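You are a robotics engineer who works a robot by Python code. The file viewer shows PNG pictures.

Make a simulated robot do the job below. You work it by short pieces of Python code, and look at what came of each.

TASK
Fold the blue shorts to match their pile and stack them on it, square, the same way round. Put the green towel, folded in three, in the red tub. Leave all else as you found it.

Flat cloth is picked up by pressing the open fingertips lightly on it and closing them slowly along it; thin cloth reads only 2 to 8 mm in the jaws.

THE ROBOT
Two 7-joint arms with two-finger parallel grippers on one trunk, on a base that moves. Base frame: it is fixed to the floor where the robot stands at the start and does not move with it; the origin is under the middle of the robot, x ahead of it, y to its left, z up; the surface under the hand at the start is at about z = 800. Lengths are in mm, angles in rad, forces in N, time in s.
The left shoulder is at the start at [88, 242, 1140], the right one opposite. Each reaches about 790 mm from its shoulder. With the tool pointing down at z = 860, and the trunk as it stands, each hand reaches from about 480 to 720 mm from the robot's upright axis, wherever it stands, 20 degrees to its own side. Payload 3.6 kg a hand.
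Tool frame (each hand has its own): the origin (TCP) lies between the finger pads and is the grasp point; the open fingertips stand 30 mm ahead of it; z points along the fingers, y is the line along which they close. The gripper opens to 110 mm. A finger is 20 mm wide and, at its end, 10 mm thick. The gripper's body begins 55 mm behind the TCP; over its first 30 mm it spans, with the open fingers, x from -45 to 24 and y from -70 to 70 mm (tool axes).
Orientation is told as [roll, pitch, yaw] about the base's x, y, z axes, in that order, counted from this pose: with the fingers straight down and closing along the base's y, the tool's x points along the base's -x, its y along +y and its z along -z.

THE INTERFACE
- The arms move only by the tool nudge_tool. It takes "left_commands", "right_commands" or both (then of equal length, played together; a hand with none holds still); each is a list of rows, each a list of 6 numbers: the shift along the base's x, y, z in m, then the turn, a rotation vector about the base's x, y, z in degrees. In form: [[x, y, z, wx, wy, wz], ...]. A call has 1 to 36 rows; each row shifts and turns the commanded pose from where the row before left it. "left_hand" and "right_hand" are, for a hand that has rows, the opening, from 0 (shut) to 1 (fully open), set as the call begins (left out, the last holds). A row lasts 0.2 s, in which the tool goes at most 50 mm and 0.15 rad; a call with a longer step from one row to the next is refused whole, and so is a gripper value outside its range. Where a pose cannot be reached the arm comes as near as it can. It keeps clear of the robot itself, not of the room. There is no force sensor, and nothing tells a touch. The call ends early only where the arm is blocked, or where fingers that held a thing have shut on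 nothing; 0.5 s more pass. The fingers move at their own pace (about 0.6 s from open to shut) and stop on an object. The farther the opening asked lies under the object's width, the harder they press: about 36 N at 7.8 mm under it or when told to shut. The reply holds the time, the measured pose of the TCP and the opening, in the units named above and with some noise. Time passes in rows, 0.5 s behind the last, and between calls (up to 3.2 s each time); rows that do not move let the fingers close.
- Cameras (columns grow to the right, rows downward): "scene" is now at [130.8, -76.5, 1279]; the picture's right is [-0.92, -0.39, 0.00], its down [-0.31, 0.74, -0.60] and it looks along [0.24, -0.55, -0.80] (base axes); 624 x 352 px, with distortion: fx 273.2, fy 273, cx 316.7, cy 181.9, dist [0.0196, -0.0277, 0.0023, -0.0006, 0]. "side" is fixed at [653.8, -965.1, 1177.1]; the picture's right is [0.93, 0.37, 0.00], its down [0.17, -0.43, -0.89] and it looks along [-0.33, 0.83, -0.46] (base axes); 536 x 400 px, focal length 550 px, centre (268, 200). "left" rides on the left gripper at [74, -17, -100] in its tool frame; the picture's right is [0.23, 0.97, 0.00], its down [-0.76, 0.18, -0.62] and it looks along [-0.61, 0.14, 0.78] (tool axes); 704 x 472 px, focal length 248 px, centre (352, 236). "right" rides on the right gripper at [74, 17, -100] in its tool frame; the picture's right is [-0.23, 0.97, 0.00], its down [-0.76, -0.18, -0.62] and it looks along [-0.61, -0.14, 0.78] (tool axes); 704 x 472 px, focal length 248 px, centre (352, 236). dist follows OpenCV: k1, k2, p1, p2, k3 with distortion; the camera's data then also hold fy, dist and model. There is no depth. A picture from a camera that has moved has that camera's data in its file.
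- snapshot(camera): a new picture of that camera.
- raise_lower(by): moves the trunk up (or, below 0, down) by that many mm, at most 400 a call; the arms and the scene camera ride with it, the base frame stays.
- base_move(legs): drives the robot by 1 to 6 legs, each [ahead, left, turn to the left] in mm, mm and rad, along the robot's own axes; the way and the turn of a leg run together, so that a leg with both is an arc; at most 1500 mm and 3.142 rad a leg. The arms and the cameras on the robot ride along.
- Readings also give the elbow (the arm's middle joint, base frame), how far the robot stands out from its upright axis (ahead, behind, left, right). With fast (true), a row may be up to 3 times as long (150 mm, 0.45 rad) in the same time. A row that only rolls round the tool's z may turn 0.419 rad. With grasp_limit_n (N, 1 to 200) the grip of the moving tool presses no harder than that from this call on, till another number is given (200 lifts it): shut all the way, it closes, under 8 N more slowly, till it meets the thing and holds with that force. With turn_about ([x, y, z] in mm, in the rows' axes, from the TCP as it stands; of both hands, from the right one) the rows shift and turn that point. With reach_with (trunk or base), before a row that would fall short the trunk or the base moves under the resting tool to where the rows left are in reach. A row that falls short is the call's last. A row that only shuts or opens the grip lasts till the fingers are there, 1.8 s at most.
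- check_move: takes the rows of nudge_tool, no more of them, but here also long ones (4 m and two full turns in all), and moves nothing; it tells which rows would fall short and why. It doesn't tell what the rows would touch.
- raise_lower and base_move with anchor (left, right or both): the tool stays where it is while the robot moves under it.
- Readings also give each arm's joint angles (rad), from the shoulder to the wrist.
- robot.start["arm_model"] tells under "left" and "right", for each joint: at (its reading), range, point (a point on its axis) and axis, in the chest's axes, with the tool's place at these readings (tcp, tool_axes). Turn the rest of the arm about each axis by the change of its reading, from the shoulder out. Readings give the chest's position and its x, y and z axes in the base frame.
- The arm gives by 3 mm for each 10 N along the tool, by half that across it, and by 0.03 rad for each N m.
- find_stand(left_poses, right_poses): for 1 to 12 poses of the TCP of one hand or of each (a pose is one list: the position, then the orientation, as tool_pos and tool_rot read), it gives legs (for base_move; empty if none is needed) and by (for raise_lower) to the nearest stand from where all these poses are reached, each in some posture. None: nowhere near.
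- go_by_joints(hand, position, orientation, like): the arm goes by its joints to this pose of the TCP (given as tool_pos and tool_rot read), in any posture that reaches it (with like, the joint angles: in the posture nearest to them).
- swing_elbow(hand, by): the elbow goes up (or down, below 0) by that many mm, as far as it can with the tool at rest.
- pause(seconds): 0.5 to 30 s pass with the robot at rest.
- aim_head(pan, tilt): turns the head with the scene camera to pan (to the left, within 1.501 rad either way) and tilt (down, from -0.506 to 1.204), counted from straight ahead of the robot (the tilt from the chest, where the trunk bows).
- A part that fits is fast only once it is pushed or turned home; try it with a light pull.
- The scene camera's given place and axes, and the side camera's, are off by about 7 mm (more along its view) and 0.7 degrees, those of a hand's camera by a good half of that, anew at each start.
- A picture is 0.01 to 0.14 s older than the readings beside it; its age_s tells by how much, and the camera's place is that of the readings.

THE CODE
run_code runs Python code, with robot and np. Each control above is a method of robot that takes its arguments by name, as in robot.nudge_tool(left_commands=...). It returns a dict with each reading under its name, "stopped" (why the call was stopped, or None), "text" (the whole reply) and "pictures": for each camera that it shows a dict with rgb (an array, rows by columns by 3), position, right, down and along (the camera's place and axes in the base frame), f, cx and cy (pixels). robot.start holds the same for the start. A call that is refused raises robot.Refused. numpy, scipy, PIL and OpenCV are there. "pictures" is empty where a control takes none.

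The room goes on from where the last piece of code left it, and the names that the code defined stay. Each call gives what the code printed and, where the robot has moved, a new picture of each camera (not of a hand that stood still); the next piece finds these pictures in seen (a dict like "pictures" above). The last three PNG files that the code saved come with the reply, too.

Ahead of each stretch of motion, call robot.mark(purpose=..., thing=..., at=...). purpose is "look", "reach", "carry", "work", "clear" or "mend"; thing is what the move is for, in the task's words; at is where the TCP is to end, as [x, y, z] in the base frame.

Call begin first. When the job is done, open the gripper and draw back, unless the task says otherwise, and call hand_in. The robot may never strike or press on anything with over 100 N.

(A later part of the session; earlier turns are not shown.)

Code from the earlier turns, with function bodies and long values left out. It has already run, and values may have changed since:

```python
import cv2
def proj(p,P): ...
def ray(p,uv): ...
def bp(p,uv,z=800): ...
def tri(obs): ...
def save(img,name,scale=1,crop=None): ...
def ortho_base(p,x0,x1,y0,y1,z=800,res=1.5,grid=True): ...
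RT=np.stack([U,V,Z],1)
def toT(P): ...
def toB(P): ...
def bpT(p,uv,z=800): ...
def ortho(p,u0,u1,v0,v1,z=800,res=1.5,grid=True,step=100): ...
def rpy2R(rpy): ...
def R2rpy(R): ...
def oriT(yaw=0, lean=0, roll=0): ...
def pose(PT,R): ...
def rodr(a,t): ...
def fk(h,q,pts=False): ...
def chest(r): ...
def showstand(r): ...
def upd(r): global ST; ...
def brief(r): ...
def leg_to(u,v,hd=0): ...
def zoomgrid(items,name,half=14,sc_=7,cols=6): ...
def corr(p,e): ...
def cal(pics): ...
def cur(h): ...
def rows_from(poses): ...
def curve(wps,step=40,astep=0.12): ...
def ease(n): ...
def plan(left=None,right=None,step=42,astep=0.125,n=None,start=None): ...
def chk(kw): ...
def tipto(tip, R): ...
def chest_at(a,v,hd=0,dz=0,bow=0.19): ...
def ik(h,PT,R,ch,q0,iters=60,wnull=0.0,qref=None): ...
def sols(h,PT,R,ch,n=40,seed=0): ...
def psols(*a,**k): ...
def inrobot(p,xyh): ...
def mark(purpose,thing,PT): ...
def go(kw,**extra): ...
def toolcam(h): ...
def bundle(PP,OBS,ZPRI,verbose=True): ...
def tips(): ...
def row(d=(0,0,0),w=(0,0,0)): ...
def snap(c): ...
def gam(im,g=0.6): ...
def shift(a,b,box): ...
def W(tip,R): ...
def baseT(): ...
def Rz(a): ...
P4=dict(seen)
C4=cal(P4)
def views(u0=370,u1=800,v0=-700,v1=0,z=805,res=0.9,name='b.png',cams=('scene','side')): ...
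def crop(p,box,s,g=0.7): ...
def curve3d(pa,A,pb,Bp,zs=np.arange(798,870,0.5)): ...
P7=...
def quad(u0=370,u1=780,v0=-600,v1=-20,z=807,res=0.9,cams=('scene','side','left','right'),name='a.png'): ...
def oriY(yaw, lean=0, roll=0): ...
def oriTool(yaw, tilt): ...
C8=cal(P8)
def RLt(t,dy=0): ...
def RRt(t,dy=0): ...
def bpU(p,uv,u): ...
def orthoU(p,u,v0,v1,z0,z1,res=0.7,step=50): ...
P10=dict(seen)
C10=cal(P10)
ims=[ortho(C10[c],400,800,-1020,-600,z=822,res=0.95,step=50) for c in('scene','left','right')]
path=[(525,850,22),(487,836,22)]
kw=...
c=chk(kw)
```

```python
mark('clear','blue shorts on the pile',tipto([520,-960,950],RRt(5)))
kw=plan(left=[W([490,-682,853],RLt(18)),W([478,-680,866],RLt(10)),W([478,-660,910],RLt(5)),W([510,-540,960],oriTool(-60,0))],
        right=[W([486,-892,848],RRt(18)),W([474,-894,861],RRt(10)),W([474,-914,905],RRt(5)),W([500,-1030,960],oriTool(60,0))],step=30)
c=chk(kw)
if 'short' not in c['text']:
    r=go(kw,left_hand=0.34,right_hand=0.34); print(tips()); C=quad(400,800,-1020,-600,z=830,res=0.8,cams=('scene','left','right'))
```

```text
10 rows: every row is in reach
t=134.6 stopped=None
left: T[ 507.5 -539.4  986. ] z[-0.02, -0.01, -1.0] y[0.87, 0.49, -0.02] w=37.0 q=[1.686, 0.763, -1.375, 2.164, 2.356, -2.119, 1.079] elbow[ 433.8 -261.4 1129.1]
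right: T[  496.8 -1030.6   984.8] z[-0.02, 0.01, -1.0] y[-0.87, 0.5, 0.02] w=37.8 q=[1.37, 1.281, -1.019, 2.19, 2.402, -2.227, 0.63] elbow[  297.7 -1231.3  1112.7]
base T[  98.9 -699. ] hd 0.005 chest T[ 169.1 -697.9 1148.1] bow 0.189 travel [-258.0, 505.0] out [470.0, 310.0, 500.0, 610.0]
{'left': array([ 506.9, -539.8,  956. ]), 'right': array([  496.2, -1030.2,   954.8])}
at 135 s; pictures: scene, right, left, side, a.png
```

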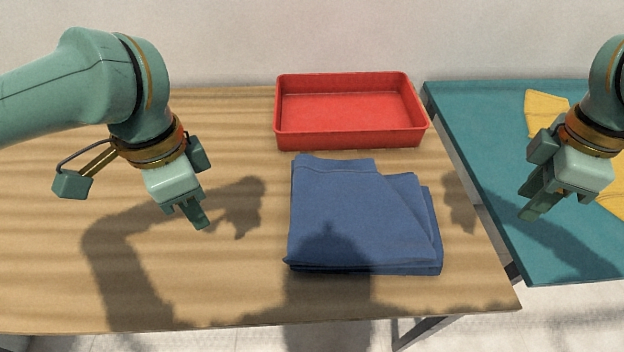

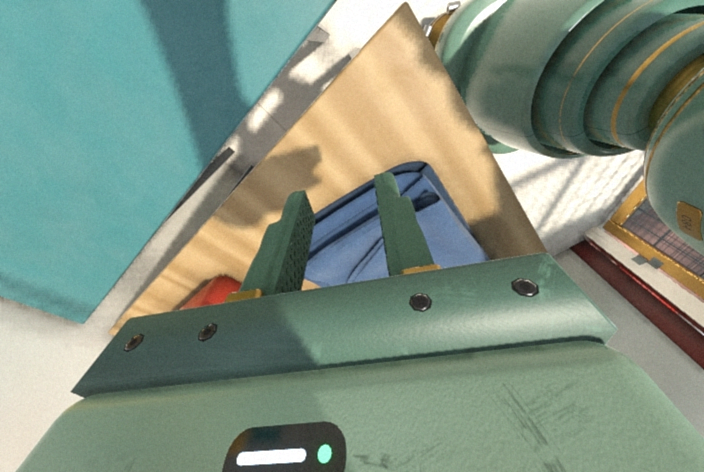

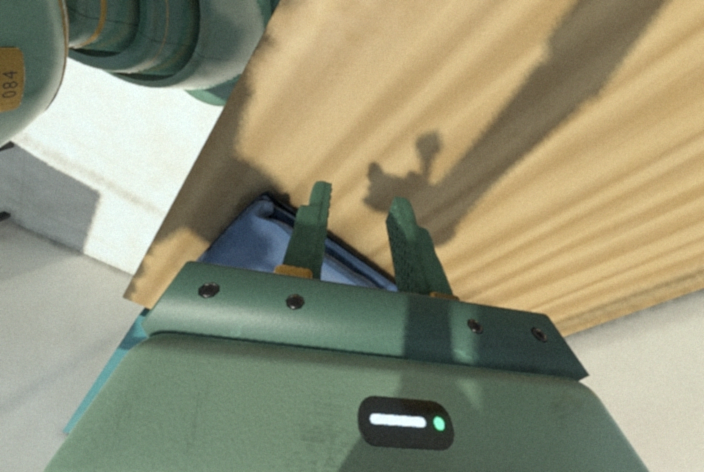

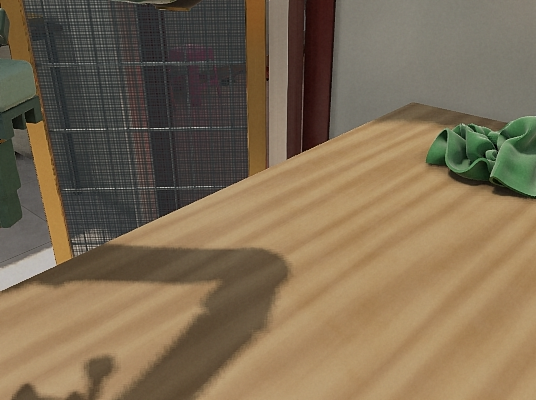

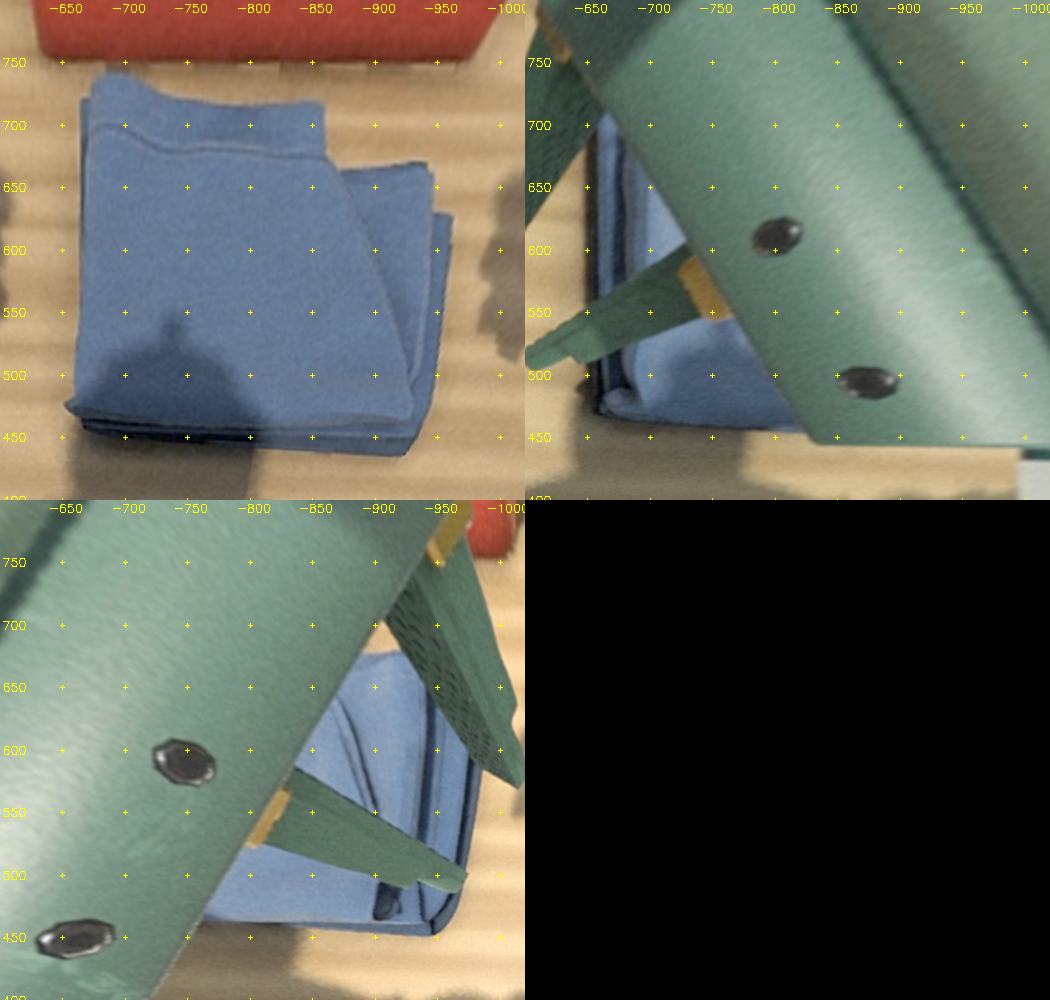

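```python
P11={c:snap(c) for c in('scene','right','side')};C11=cal(P11)
save(np.hstack([crop(P11['scene'],(270,135,460,290),4),crop(P11['right'],(290,140,480,295),4)]),'a.png')
save(np.hstack([crop(P11['side'],(416,100,536,210),6,0.8),crop(P4['scene'],(35,135,167,245),6,0.8)]),'b.png')
s=C11['scene']
print('tub rim',bpT(s,[(276,73),(406,71),(431,128),(273,133)],870),'foot',bpT(s,[(278,150),(420,146)],800),'floor',bpT(s,[(283,95),(404,92)],803))
for nm,o in {'near-left':[(s,(273,133)),(C8['scene'],(243,164)),(C4['scene'],(424,112))],'far-left':[(s,(275.5,73)),(C8['scene'],(218,104)),(C4['scene'],(397,67))],'near-right':[(s,(431,128)),(C4['scene'],(549,99))],'far-right':[(s,(406,71)),(C4['scene'],(499,60))]}.items():
    X,e=tri(o); print(nm,toT(X),e)
```

```text
tub rim [[ 1041.8  -619.    870. ]
 [ 1033.3 -1007.8   870. ]
 [  771.7 -1001.6   870. ]
 [  772.4  -624.3   870. ]] foot [[ 786.6 -627.6  800. ]
 [ 783.2 -998.9  800. ]] floor [[ 1029.1  -633.5   803. ]
 [ 1026.1 -1016.6   803. ]]
near-left [ 796.9 -622.4  847.9] [array([0.9, 0.3]), array([-1.7, -0.4]), array([0.5, 0.4])]
far-left [1035.6 -621.4  871.5] [array([1.2, 0.6]), array([-1.5,  0.5]), array([ 0.4, -0.7])]
near-right [  791.3 -1011.5   857.4] [array([-0.2, -1.3]), array([0.2, 1.1])]
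far-right [ 1057.7 -1017.4   856.8] [array([-0. , -0.2]), array([-0. ,  0.1])]
at 135 s; pictures: a.png, b.png
```

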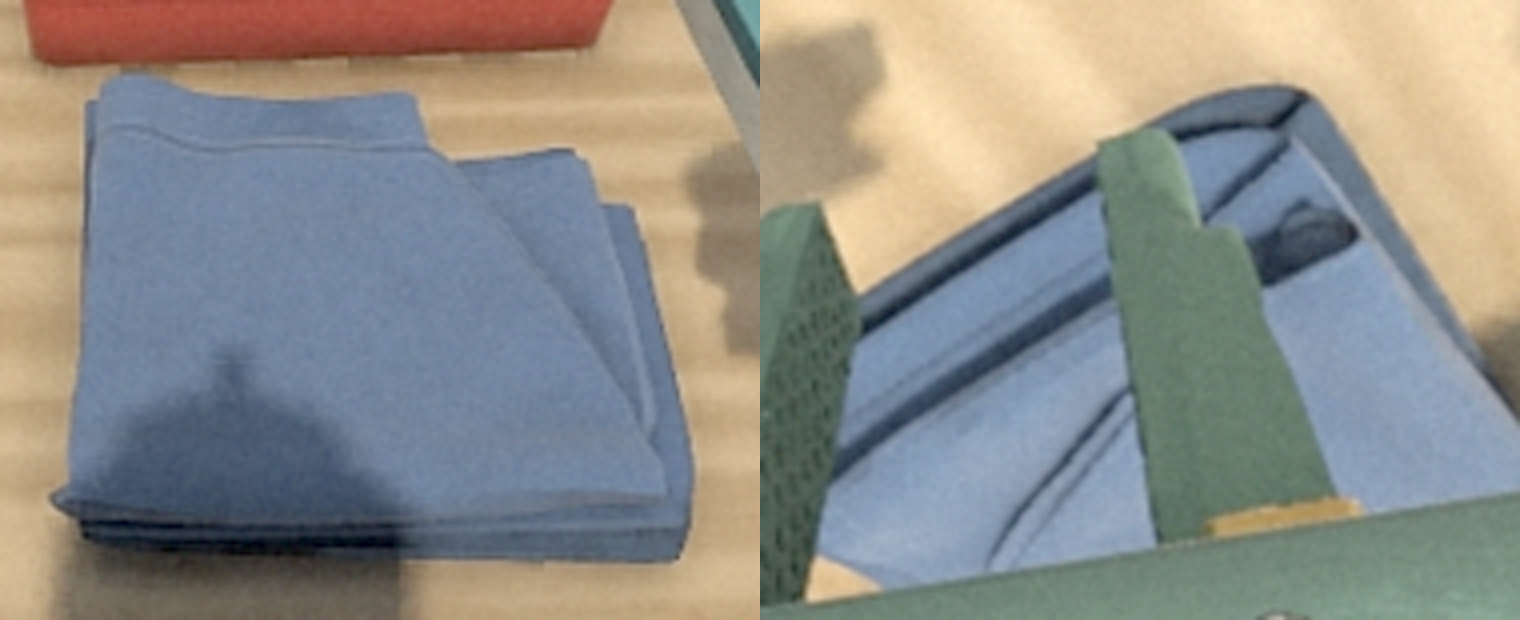

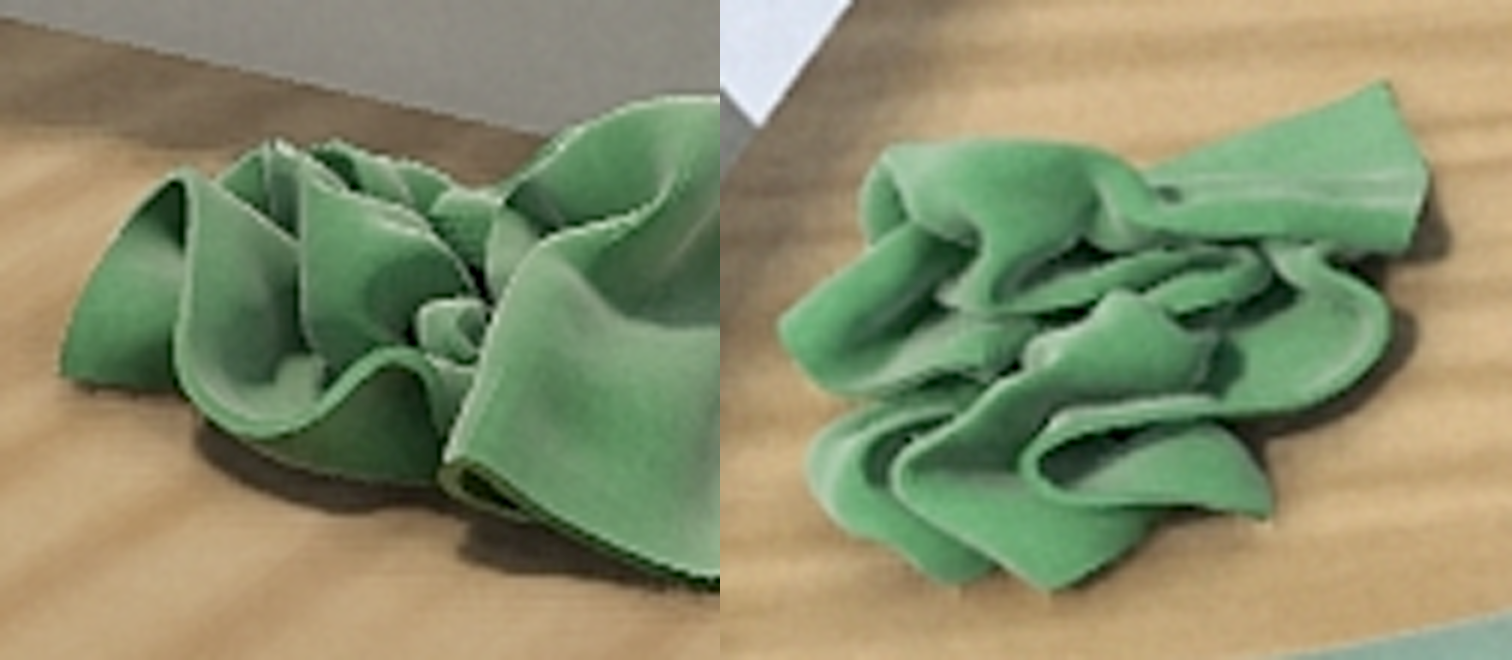

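```python
mark('reach','green towel, two corners',[690,150,850])
r=robot.base_move(legs=[leg_to(140,-110,0)]); brief(r)
r=robot.aim_head(pan=0.5,tilt=0.75); upd(r)
```

```text
t=138.3 stopped=None
left: T[553.7  42.2 986. ] z[-0.02, -0.01, -1.0] y[0.87, 0.49, -0.02] w=37.0 q=[1.686, 0.763, -1.375, 2.168, 2.356, -2.121, 1.08] elbow[ 481.6  320.5 1129. ]
right: T[ 539.4 -448.7  984.8] z[-0.02, 0.01, -1.0] y[-0.86, 0.5, 0.02] w=37.8 q=[1.37, 1.279, -1.019, 2.192, 2.402, -2.229, 0.632] elbow[ 339.6 -648.4 1112.9]
base T[ 144.8 -117.2] hd -0.006 chest T[ 214.4 -113.9 1148.1] bow 0.189 travel [-258.0, 505.0] out [470.0, 310.0, 500.0, 610.0]
at 140 s; pictures: scene, right, left, side
```

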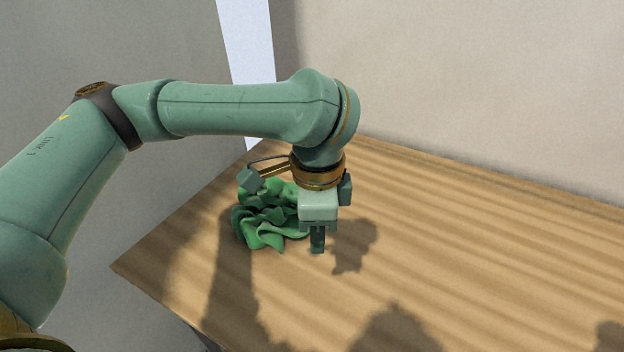

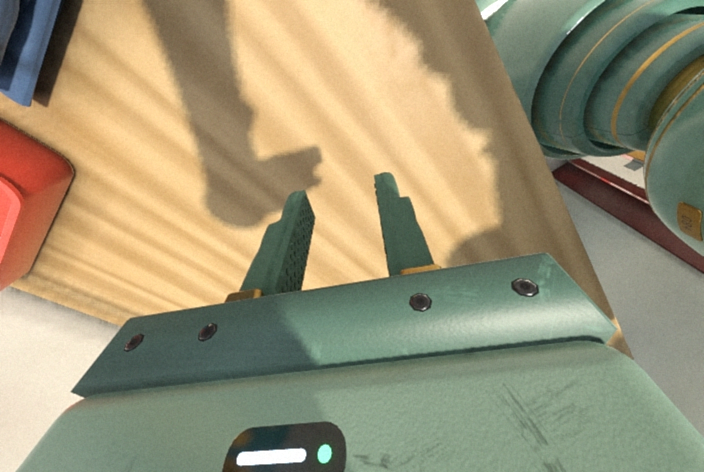

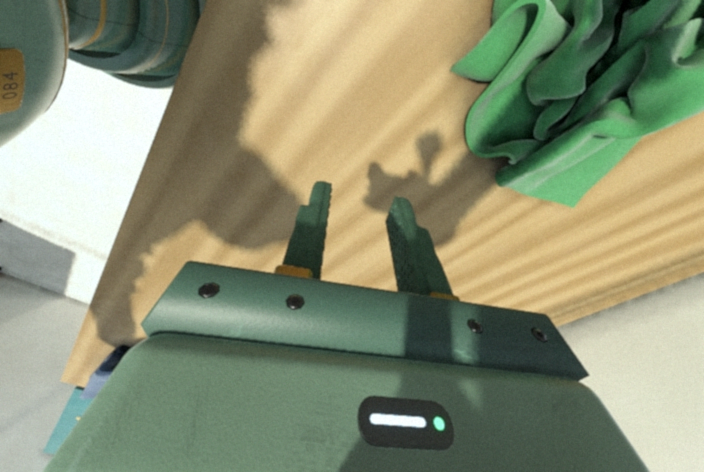

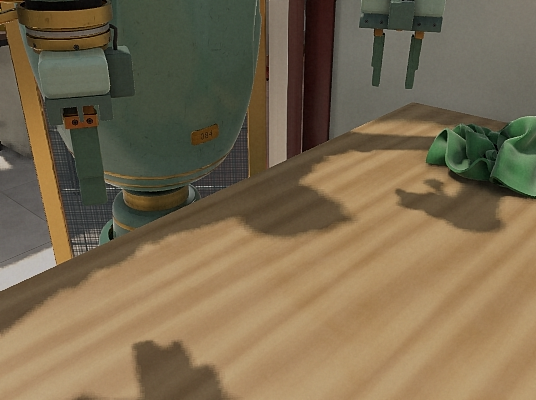

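```python
P12=dict(seen);C12=cal(P12)
save(crop(P12['left'],(440,0,704,220),5,0.8),'a.png')
save(np.hstack([crop(P12['scene'],(220,160,330,270),6,0.8),crop(P7['left'],(470,200,700,365),3,0.8).repeat(1,0)[:0].reshape(0,0,3) if False else cv2.resize(crop(P7['left'],(470,170,700,400),3,0.8),(660,660))]),'b.png')
for nm,o in {'near':[(C12['left'],(450,69)),(C12['scene'],(281,253)),(C12['side'],(426,162))],'far':[(C12['left'],(573,208)),(C4['scene'],(146.5,148.5))]}.items():
    X,e=tri(o); print(nm,toT(X),e)
ims=[ortho(c,500,880,60,440,z=805,res=0.6,step=50) for c in(C12['left'],C4['scene'])]
save(np.hstack(ims),'c.png')
```

```text
near [573.6 142.4 803.6] [array([-1. , -5.3]), array([ 1.7, -1.1]), array([0.3, 0.1])]
far [816.  160.7 804.3] [array([-1.7, -2.6]), array([ 0. , -1.4])]
at 140 s; pictures: a.png, b.png, c.png
```

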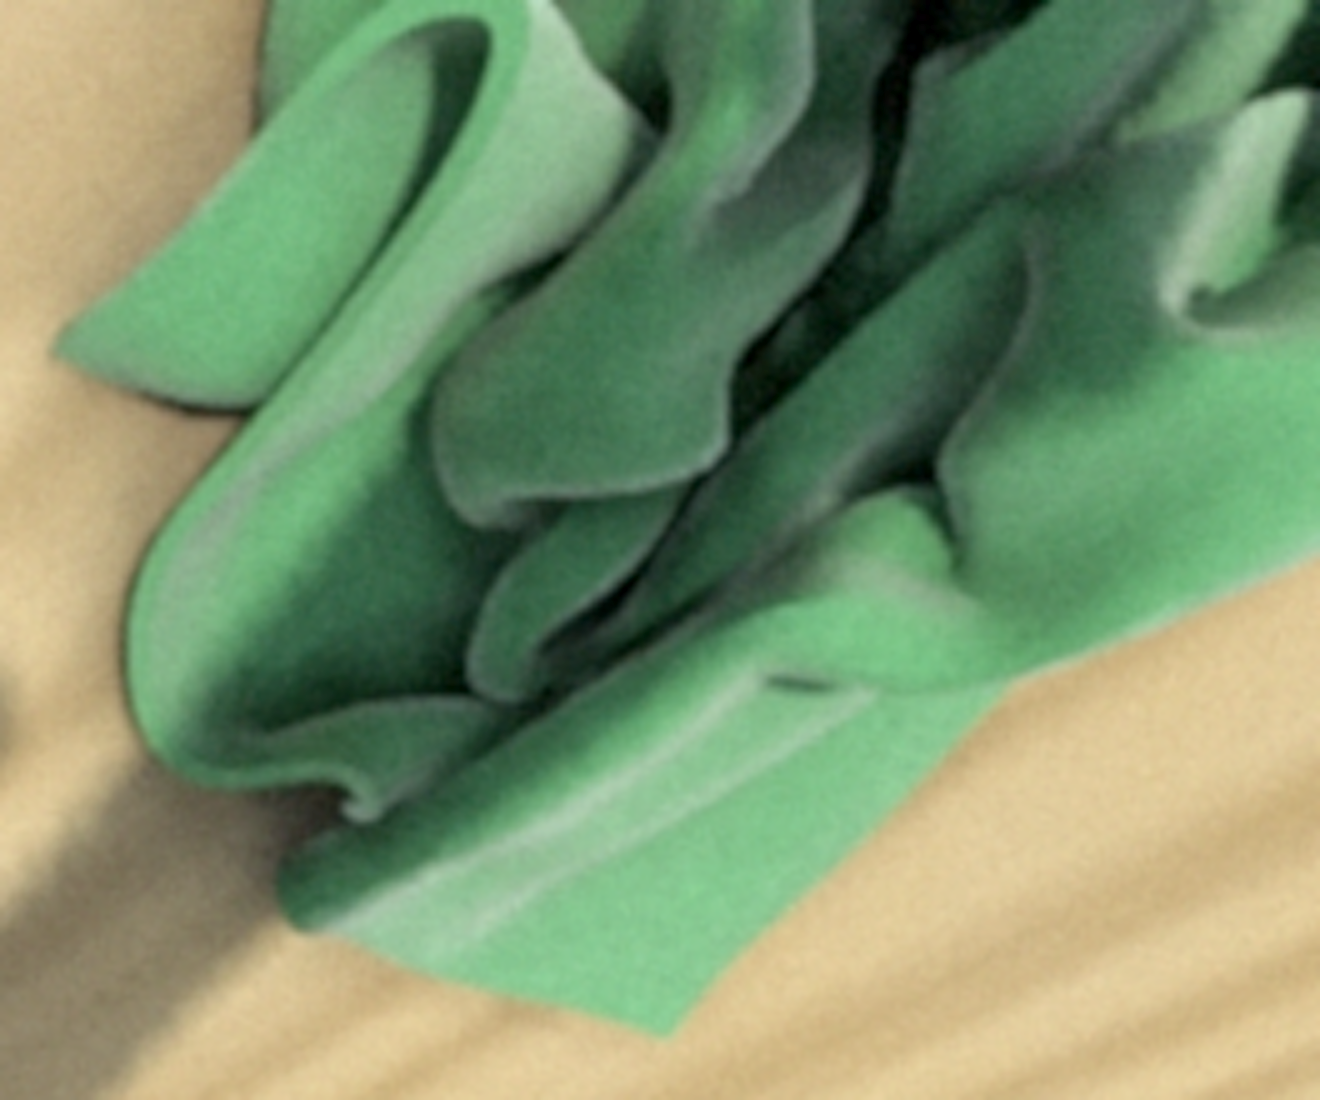

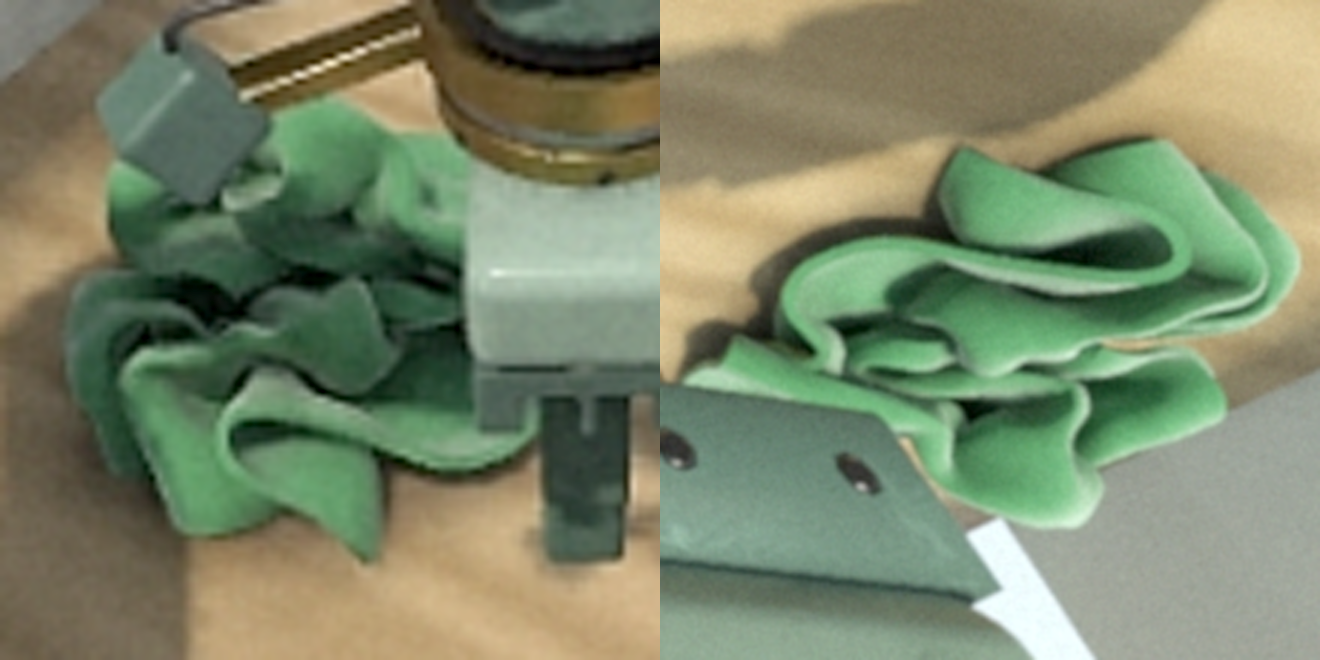

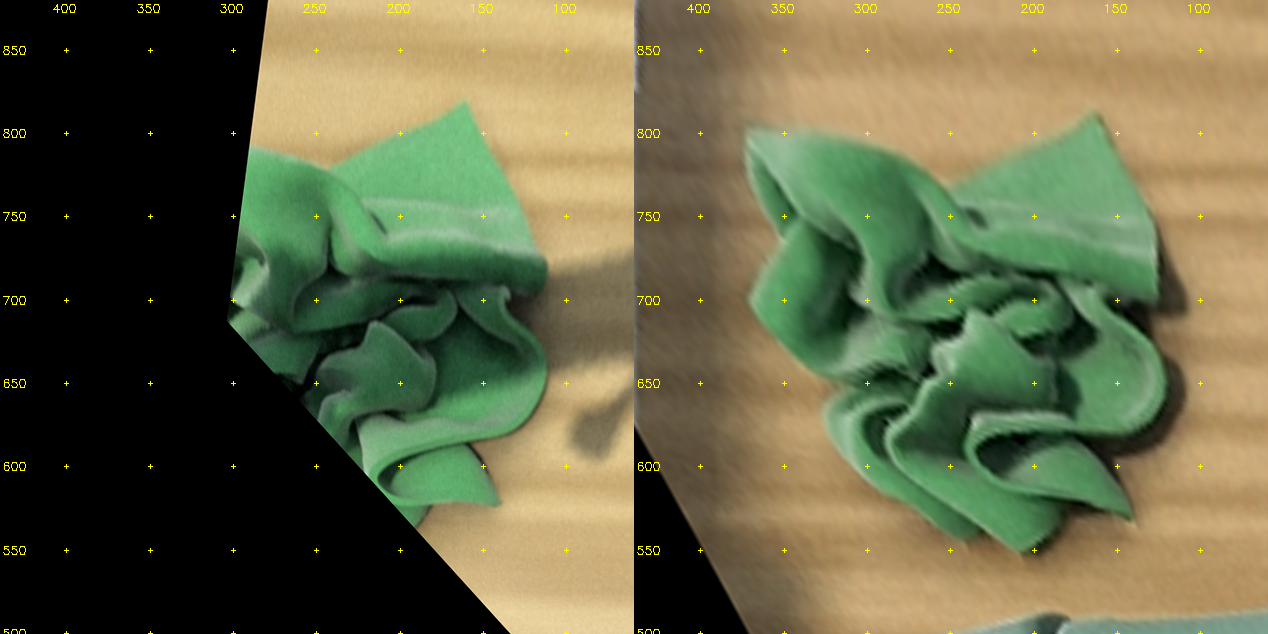

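```python
RL1=oriTool(-152.4,4); RR1=oriY(90,3,25)
print(np.round(RT.T@RL1,2),np.round(RT.T@RR1,2))
kw=plan(left=[W([700,130,940],oriTool(-110,2)),W([792,162,875],RL1)],right=[W([560,-120,930],oriY(80,2,12)),W([586,128,872],RR1)],step=45,astep=0.14)
c=chk(kw)
if 'short' not in c['text']:
    r=go(kw,left_hand=48/110,right_hand=44/110); print(tips()); C=quad(500,880,40,400,z=805,res=0.7,cams=('left','right'))
```

```text
[[ 0.9  0.5 -0. ]
 [ 0.5 -0.9  0.1]
 [ 0.  -0.1 -1. ]] [[-0.  -1.   0.1]
 [-0.9  0.   0.4]
 [-0.4 -0.1 -0.9]]
15 rows: every row is in reach
t=143.2 stopped=None
left: T[792.7 160.2 904.5] z[-0.03, 0.06, -1.0] y[0.46, -0.88, -0.07] w=48.1 q=[1.37, 0.368, -0.796, 0.906, 1.695, -2.321, -1.492] elbow[ 521.   217.5 1048. ]
right: T[583.9 115.4 899.4] z[0.06, 0.42, -0.91] y[-1.0, 0.03, -0.05] w=44.0 q=[1.192, -0.337, -1.145, 1.229, 1.41, -1.744, 0.298] elbow[ 480.1 -230.5  998. ]
base T[ 144.8 -117.2] hd -0.006 chest T[ 214.5 -114.  1148.3] bow 0.189 travel [-258.0, 505.0] out [730.0, 310.0, 410.0, 310.0]
{'left': array([791.7, 162. , 874.6]), 'right': array([585.6, 128.1, 872.2])}
at 143 s; pictures: scene, right, left, side, a.png
```

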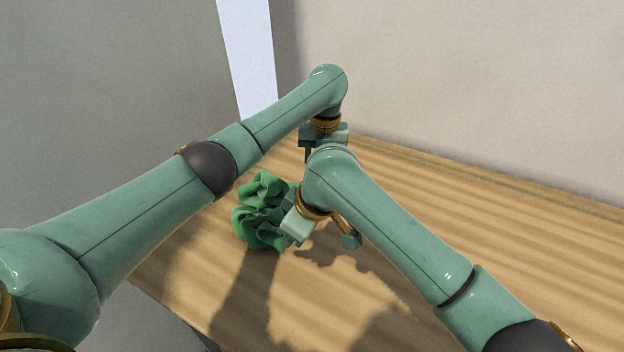

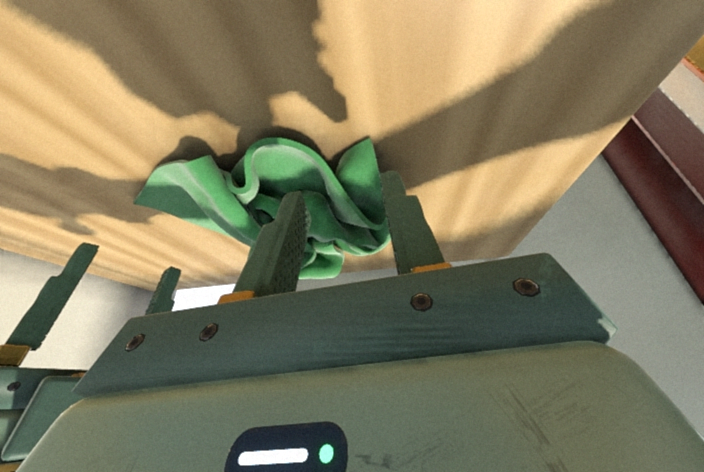

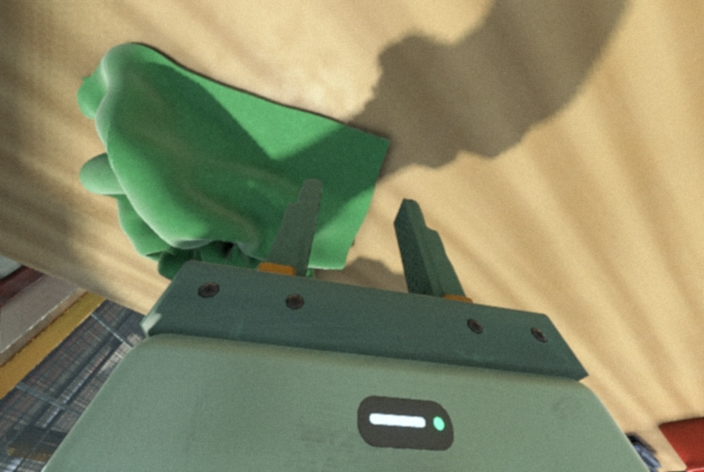

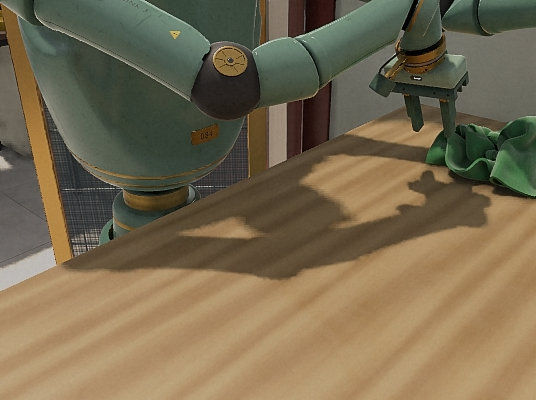

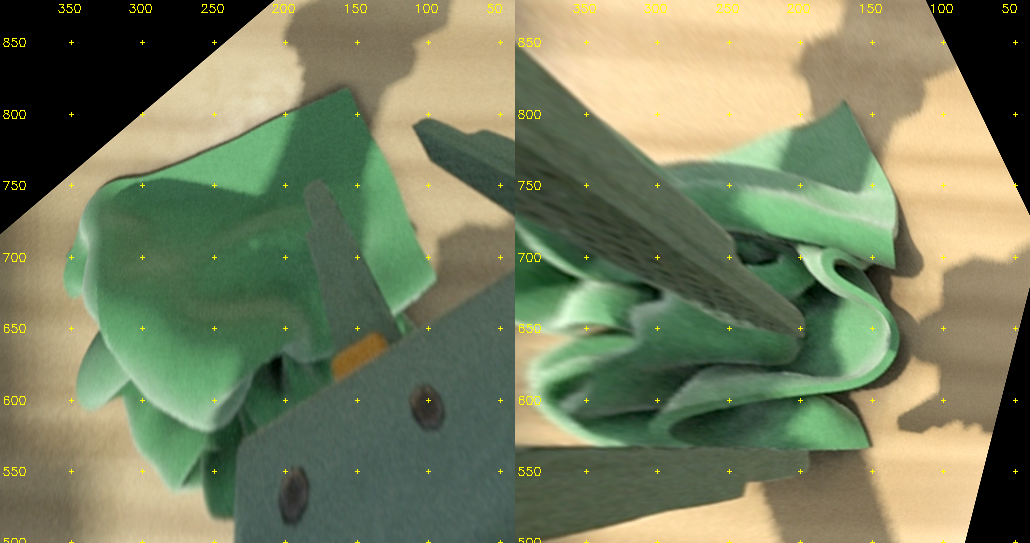

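```python
CMD={'left':np.array([789,164,805.5]),'right':np.array([578,178,803.])}
kw=plan(left=[W(CMD['left']+[0,0,30],RL1),W(CMD['left'],RL1)],right=[W([577,156,850],RR1),W(CMD['right'],RR1)],step=25)
c=chk(kw)
if 'short' not in c['text']:
    r=go(kw,right_hand=33/110); t=tips(); print({h:t[h]-CMD[h] for h in t})
    save(np.hstack([crop(snap('right'),(240,90,460,290),3),crop(snap('side'),(400,90,510,190),6)]),'a.png')
```

```text
5 rows: right hand would fall short: row 3, 4, 5 (row 3: joint 2 at its end (1 is at the shoulder); short by 6.0 mm and 0.0 rad; no clear posture reaches the last pose from here; it does with the base 71.0 mm ahead and 71.0 to the left; it does with the tool turned by [0.244, -0.087, 0.017] rad about the base axes; with reach_with the robot looks for a place from which the rows are in reach)
at 143 s; pictures: scene, side
```

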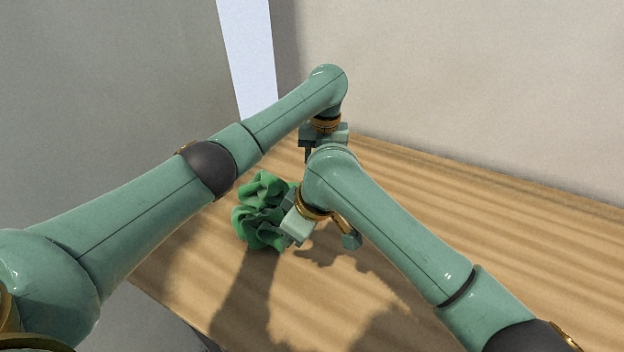

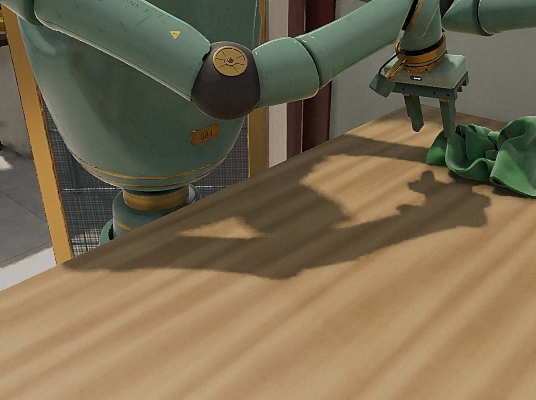

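```python
for rl in (36,42,48):
    RR1=oriY(90,3,rl); CMD['right']=np.array([578,181,799+10*np.sin(np.radians(rl))])
    kw=plan(left=[W(CMD['left']+[0,0,30],RL1),W(CMD['left'],RL1)],right=[W([577,152,846],oriY(90,3,rl-5)),W(CMD['right'],RR1)],step=25)
    c=chk(kw)
    if 'short' not in c['text']:
        r=go(kw,right_hand=33/110); t=tips(); print(rl,{h:t[h]-CMD[h] for h in t})
        save(np.hstack([crop(snap('right'),(240,90,460,290),3),crop(snap('side'),(400,90,510,190),6)]),'a.png'); break
```

```text
5 rows: every row is in reach
t=144.6 stopped=None
left: T[789.5 161.8 837.6] z[-0.03, 0.06, -1.0] y[0.46, -0.88, -0.07] w=47.8 q=[1.281, 0.346, -0.808, 0.824, 1.511, -2.086, -1.672] elbow[ 512.9  210.4 1022. ]
right: T[576.5 162.2 834.6] z[0.06, 0.59, -0.81] y[-1.0, 0.03, -0.05] w=33.2 q=[1.03, -0.398, -1.169, 1.037, 1.175, -1.302, -0.023] elbow[ 446.9 -212.8  966. ]
base T[ 144.8 -117.2] hd -0.008 chest T[ 212.7 -115.1 1148.9] bow 0.187 travel [-258.0, 505.0] out [720.0, 310.0, 400.0, 310.0]
36 {'left': array([-0.4, -0.4,  2.2]), 'right': array([ 0.2, -1.1,  5.6])}
at 145 s; pictures: scene, right, left, side, a.png
```

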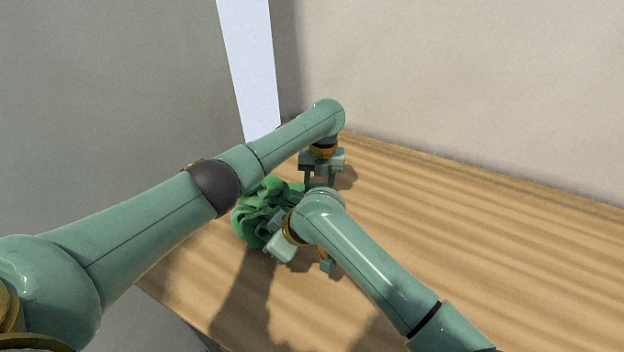

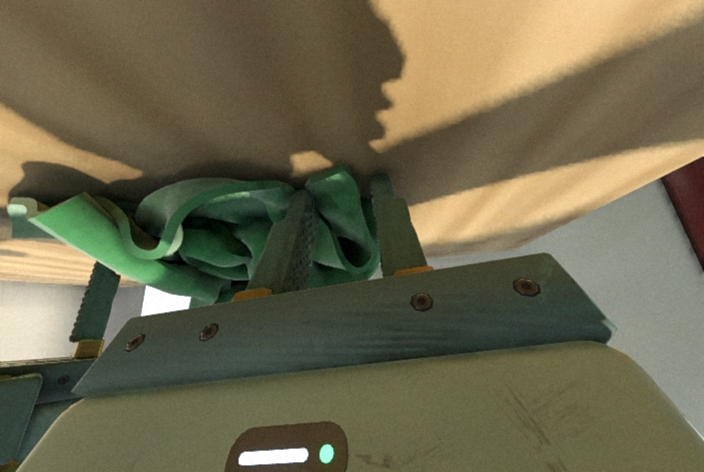

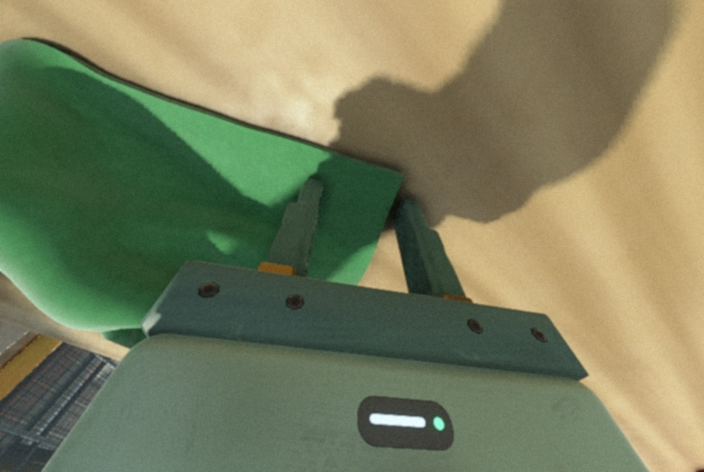

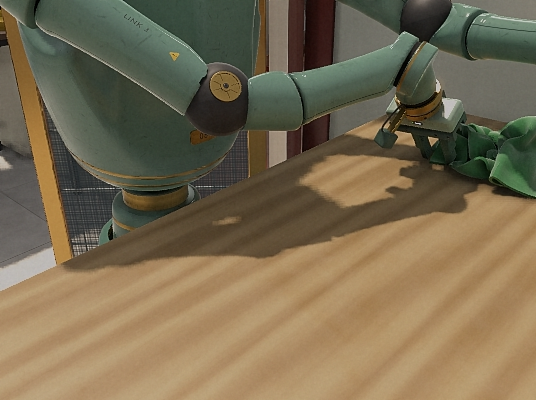

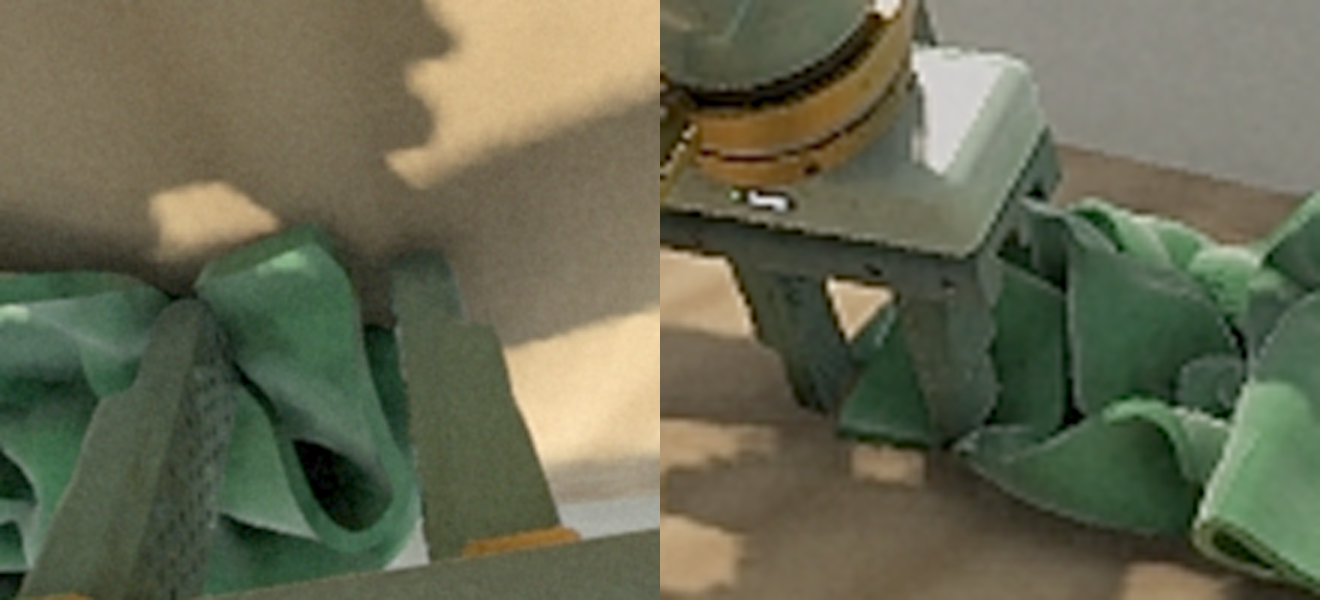

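```python
mark('work','green towel: lift by two corners and spread it',[720,130,1170])
n1=np.array([-0.46,0.88,0])
r=go({'left_commands':[row(n1*10),row(n1*6),row(n1*2),row(),row()],'right_commands':[row((-1,-3,9)),row((-6,-3,3)),row(),row(),row()]},left_hand=0,grasp_limit_n=36); print(tips())
save(np.hstack([crop(snap('right'),(240,90,460,290),3),crop(snap('side'),(400,90,510,190),6)]),'a.png')
```

```text
t=145.7 stopped=None
left: T[782.3 177.4 837.9] z[-0.03, 0.07, -1.0] y[0.46, -0.89, -0.07] w=6.5 q=[1.25, 0.4, -0.798, 0.906, 1.538, -2.119, -1.649] elbow[ 504.3  227.5 1016. ]
right: T[569.8 157.5 840.8] z[0.05, 0.59, -0.81] y[-1.0, 0.03, -0.05] w=32.9 q=[1.025, -0.372, -1.173, 1.114, 1.185, -1.351, 0.037] elbow[ 448.4 -220.   962. ]
base T[ 144.8 -117.2] hd -0.006 chest T[ 214.2 -114.1 1148.5] bow 0.189 travel [-258.0, 505.0] out [720.0, 310.0, 420.0, 310.0]
{'left': array([781.5, 179.4, 808. ]), 'right': array([571.3, 175.1, 816.6])}
at 146 s; pictures: scene, right, left, side, a.png
```

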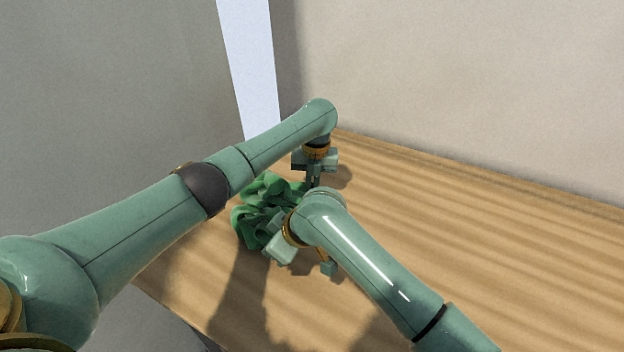

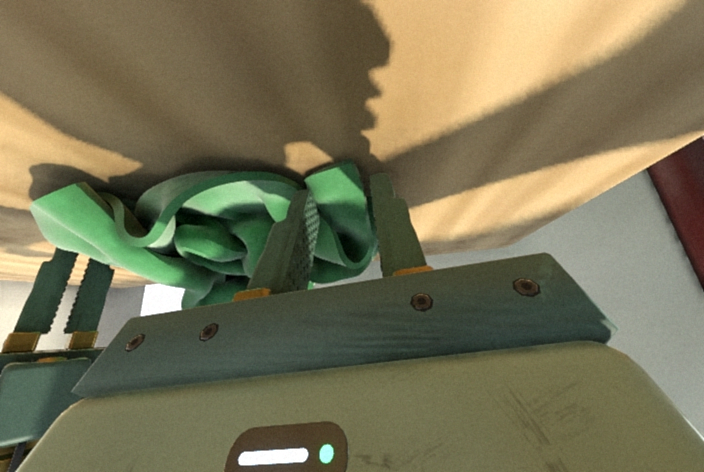

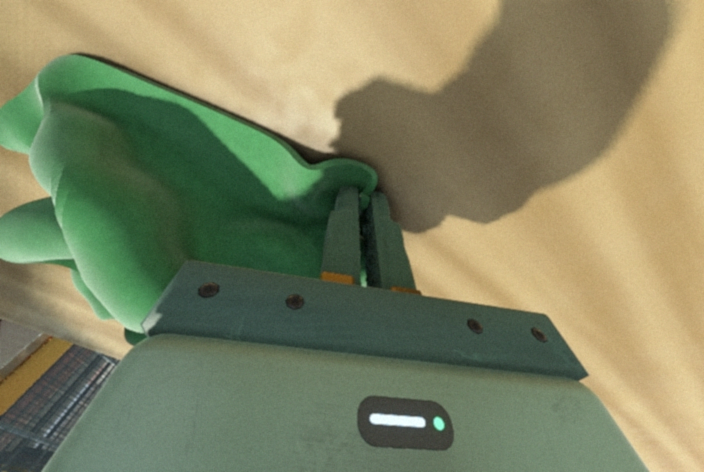

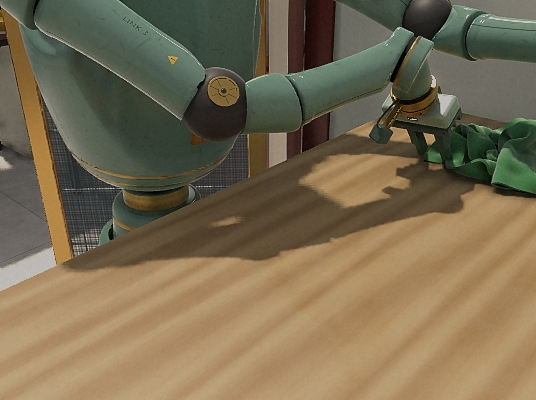

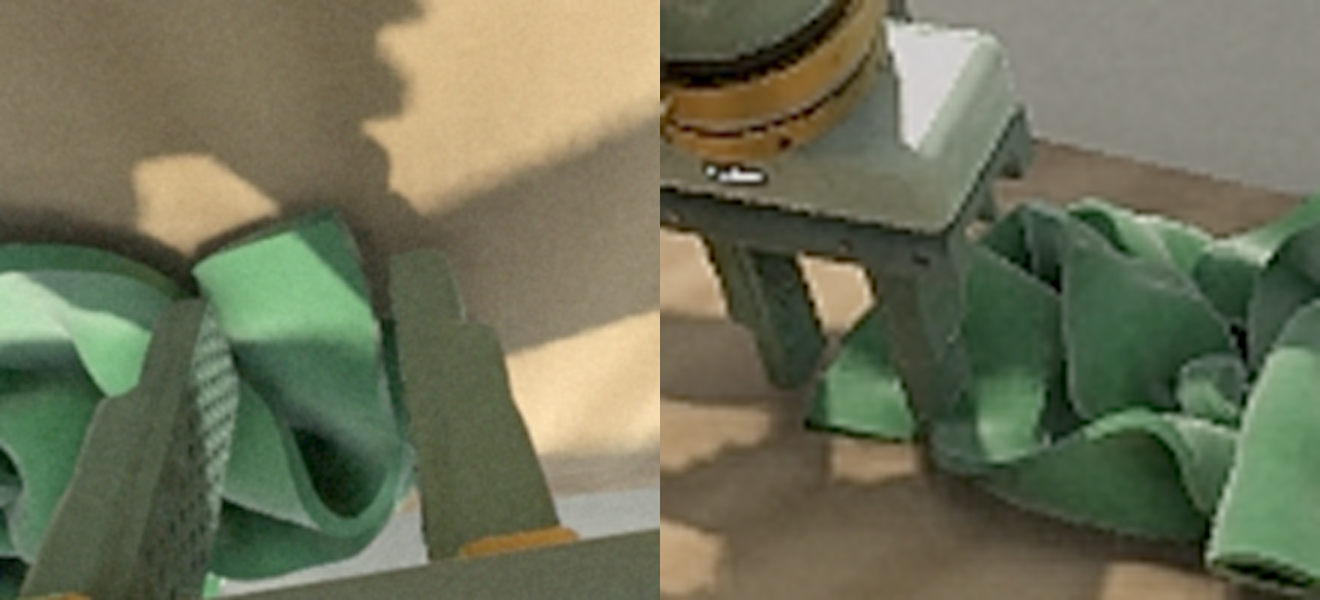

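```python
r=go({'right_commands':[row((-3,0,-3)),row((-1,1,-3)),row(),row()]},right_hand=0,grasp_limit_n=36); print(tips())
save(np.hstack([crop(snap('right'),(240,90,460,290),3),crop(snap('side'),(400,90,510,190),6)]),'a.png')
```

```text
t=146.7 stopped=None
left: T[781.9 177.2 837.8] z[-0.03, 0.07, -1.0] y[0.46, -0.89, -0.07] w=6.5 q=[1.25, 0.4, -0.798, 0.908, 1.538, -2.119, -1.649] elbow[ 504.3  227.5 1016. ]
right: T[566.2 157.6 840.2] z[0.06, 0.59, -0.8] y[-1.0, 0.03, -0.05] w=3.2 q=[1.014, -0.367, -1.18, 1.129, 1.169, -1.344, 0.045] elbow[ 446.9 -221.5  959.1]
base T[ 144.8 -117.2] hd -0.006 chest T[ 213.9 -114.6 1148.6] bow 0.188 travel [-258.0, 505.0] out [720.0, 310.0, 420.0, 310.0]
{'left': array([781.1, 179.2, 807.9]), 'right': array([567.9, 175.4, 816.1])}
at 147 s; pictures: scene, right, side, a.png
```

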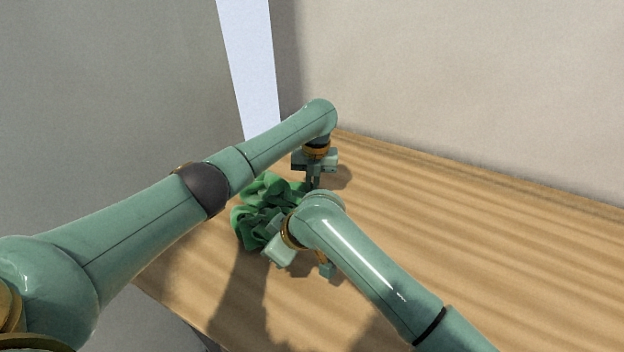

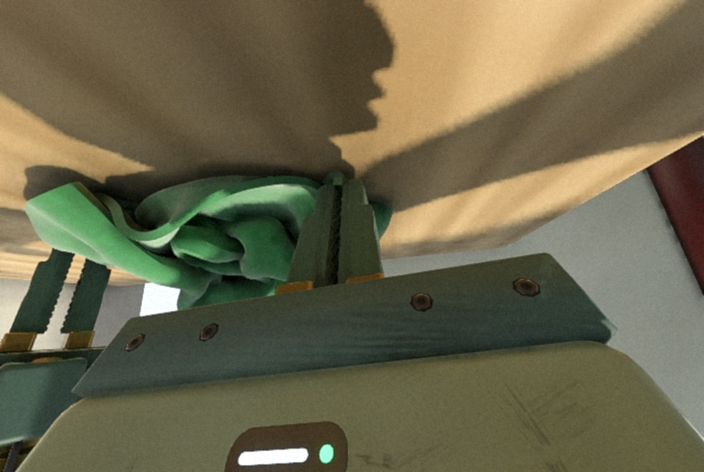

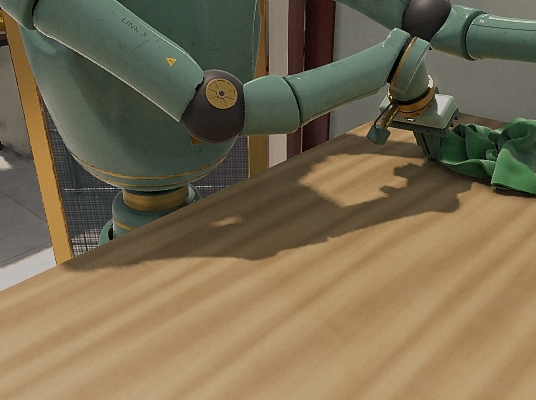

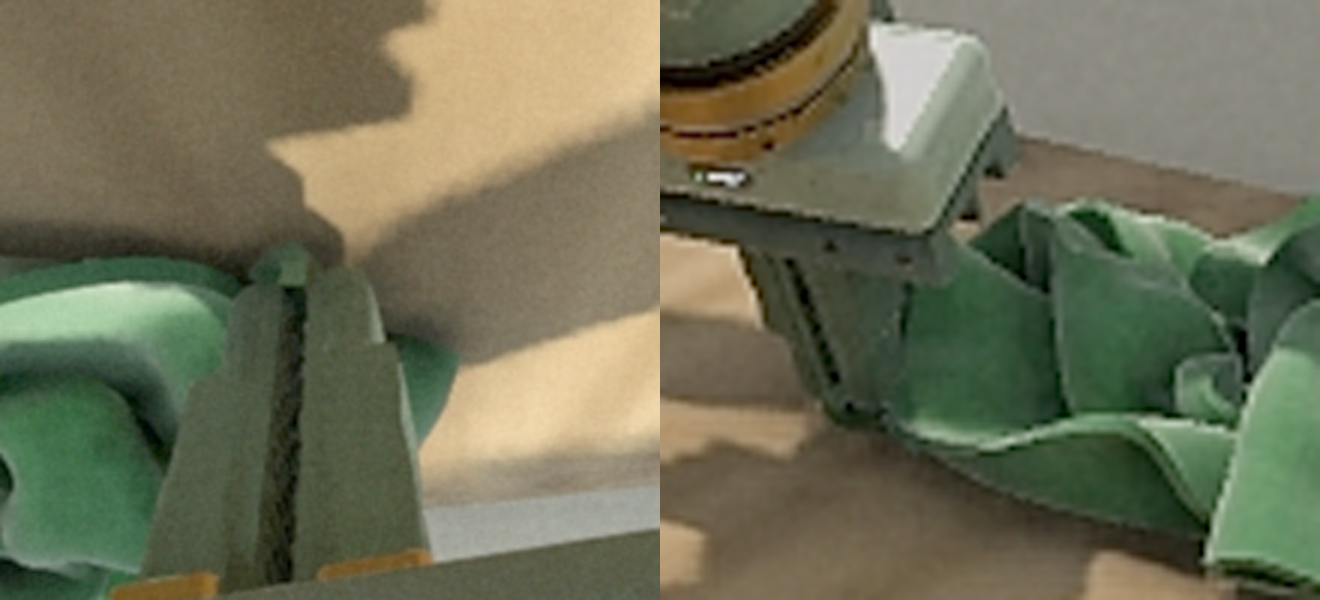

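```python
kw=plan(left=[W([775,170,880],oriTool(-145,2)),W([745,130,1000],oriTool(-118,-12)),W([720,70,1110],RLt(30))],
        right=[W([565,130,880],oriY(90,5,30)),W([610,-70,1000],oriY(90,15,15)),W([720,-310,1110],oriY(90,30,5))],step=40,astep=0.13)
c=chk(kw)
if 'short' not in c['text']:
    r=go(kw); print(tips())
    r=robot.raise_lower(by=110); brief(r); print(tips())
    r=robot.aim_head(pan=0.0,tilt=0.7); upd(r)
```

```text
17 rows: every row is in reach
t=150.7 stopped=None
left: T[ 705.1   71.  1133.4] z[0.5, -0.01, -0.87] y[0.87, 0.0, 0.5] w=6.2 q=[1.754, 0.67, -1.054, 1.848, 2.066, -2.311, 0.312] elbow[ 497.   299.5 1156.1]
right: T[ 704.4 -311.9 1130.4] z[0.49, 0.07, -0.87] y[-0.87, 0.04, -0.49] w=2.4 q=[1.587, 0.625, -0.826, 1.848, 2.082, -2.45, 0.346] elbow[ 494.8 -523.7 1116. ]
base T[ 144.8 -117.2] hd -0.006 chest T[ 214.4 -114.  1149. ] bow 0.188 travel [-258.0, 505.0] out [580.0, 310.0, 490.0, 490.0]
{'left': array([ 720. ,   70.8, 1107.4]), 'right': array([ 719.2, -309.9, 1104.4])}
t=152.9 stopped=None
left: T[ 706.    70.7 1242.4] z[0.5, -0.0, -0.87] y[0.87, 0.0, 0.5] w=6.2 q=[1.855, 0.679, -1.346, 1.71, 1.967, -1.977, 0.082] elbow[ 458.8  299.2 1309.8]
right: T[ 705.8 -311.9 1239.1] z[0.49, 0.07, -0.87] y[-0.87, 0.05, -0.49] w=2.4 q=[1.756, 0.698, -1.22, 1.705, 1.951, -1.976, 0.054] elbow[ 451.1 -537.7 1286.9]
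base T[ 144.9 -117.2] hd -0.006 chest T[ 181.5 -114.  1258.2] bow 0.094 travel [-368.0, 395.0] out [580.0, 310.0, 490.0, 500.0]
{'left': array([ 721.1,   70.6, 1216.4]), 'right': array([ 720.6, -309.8, 1213.1])}
at 155 s; pictures: scene, right, left, side
```

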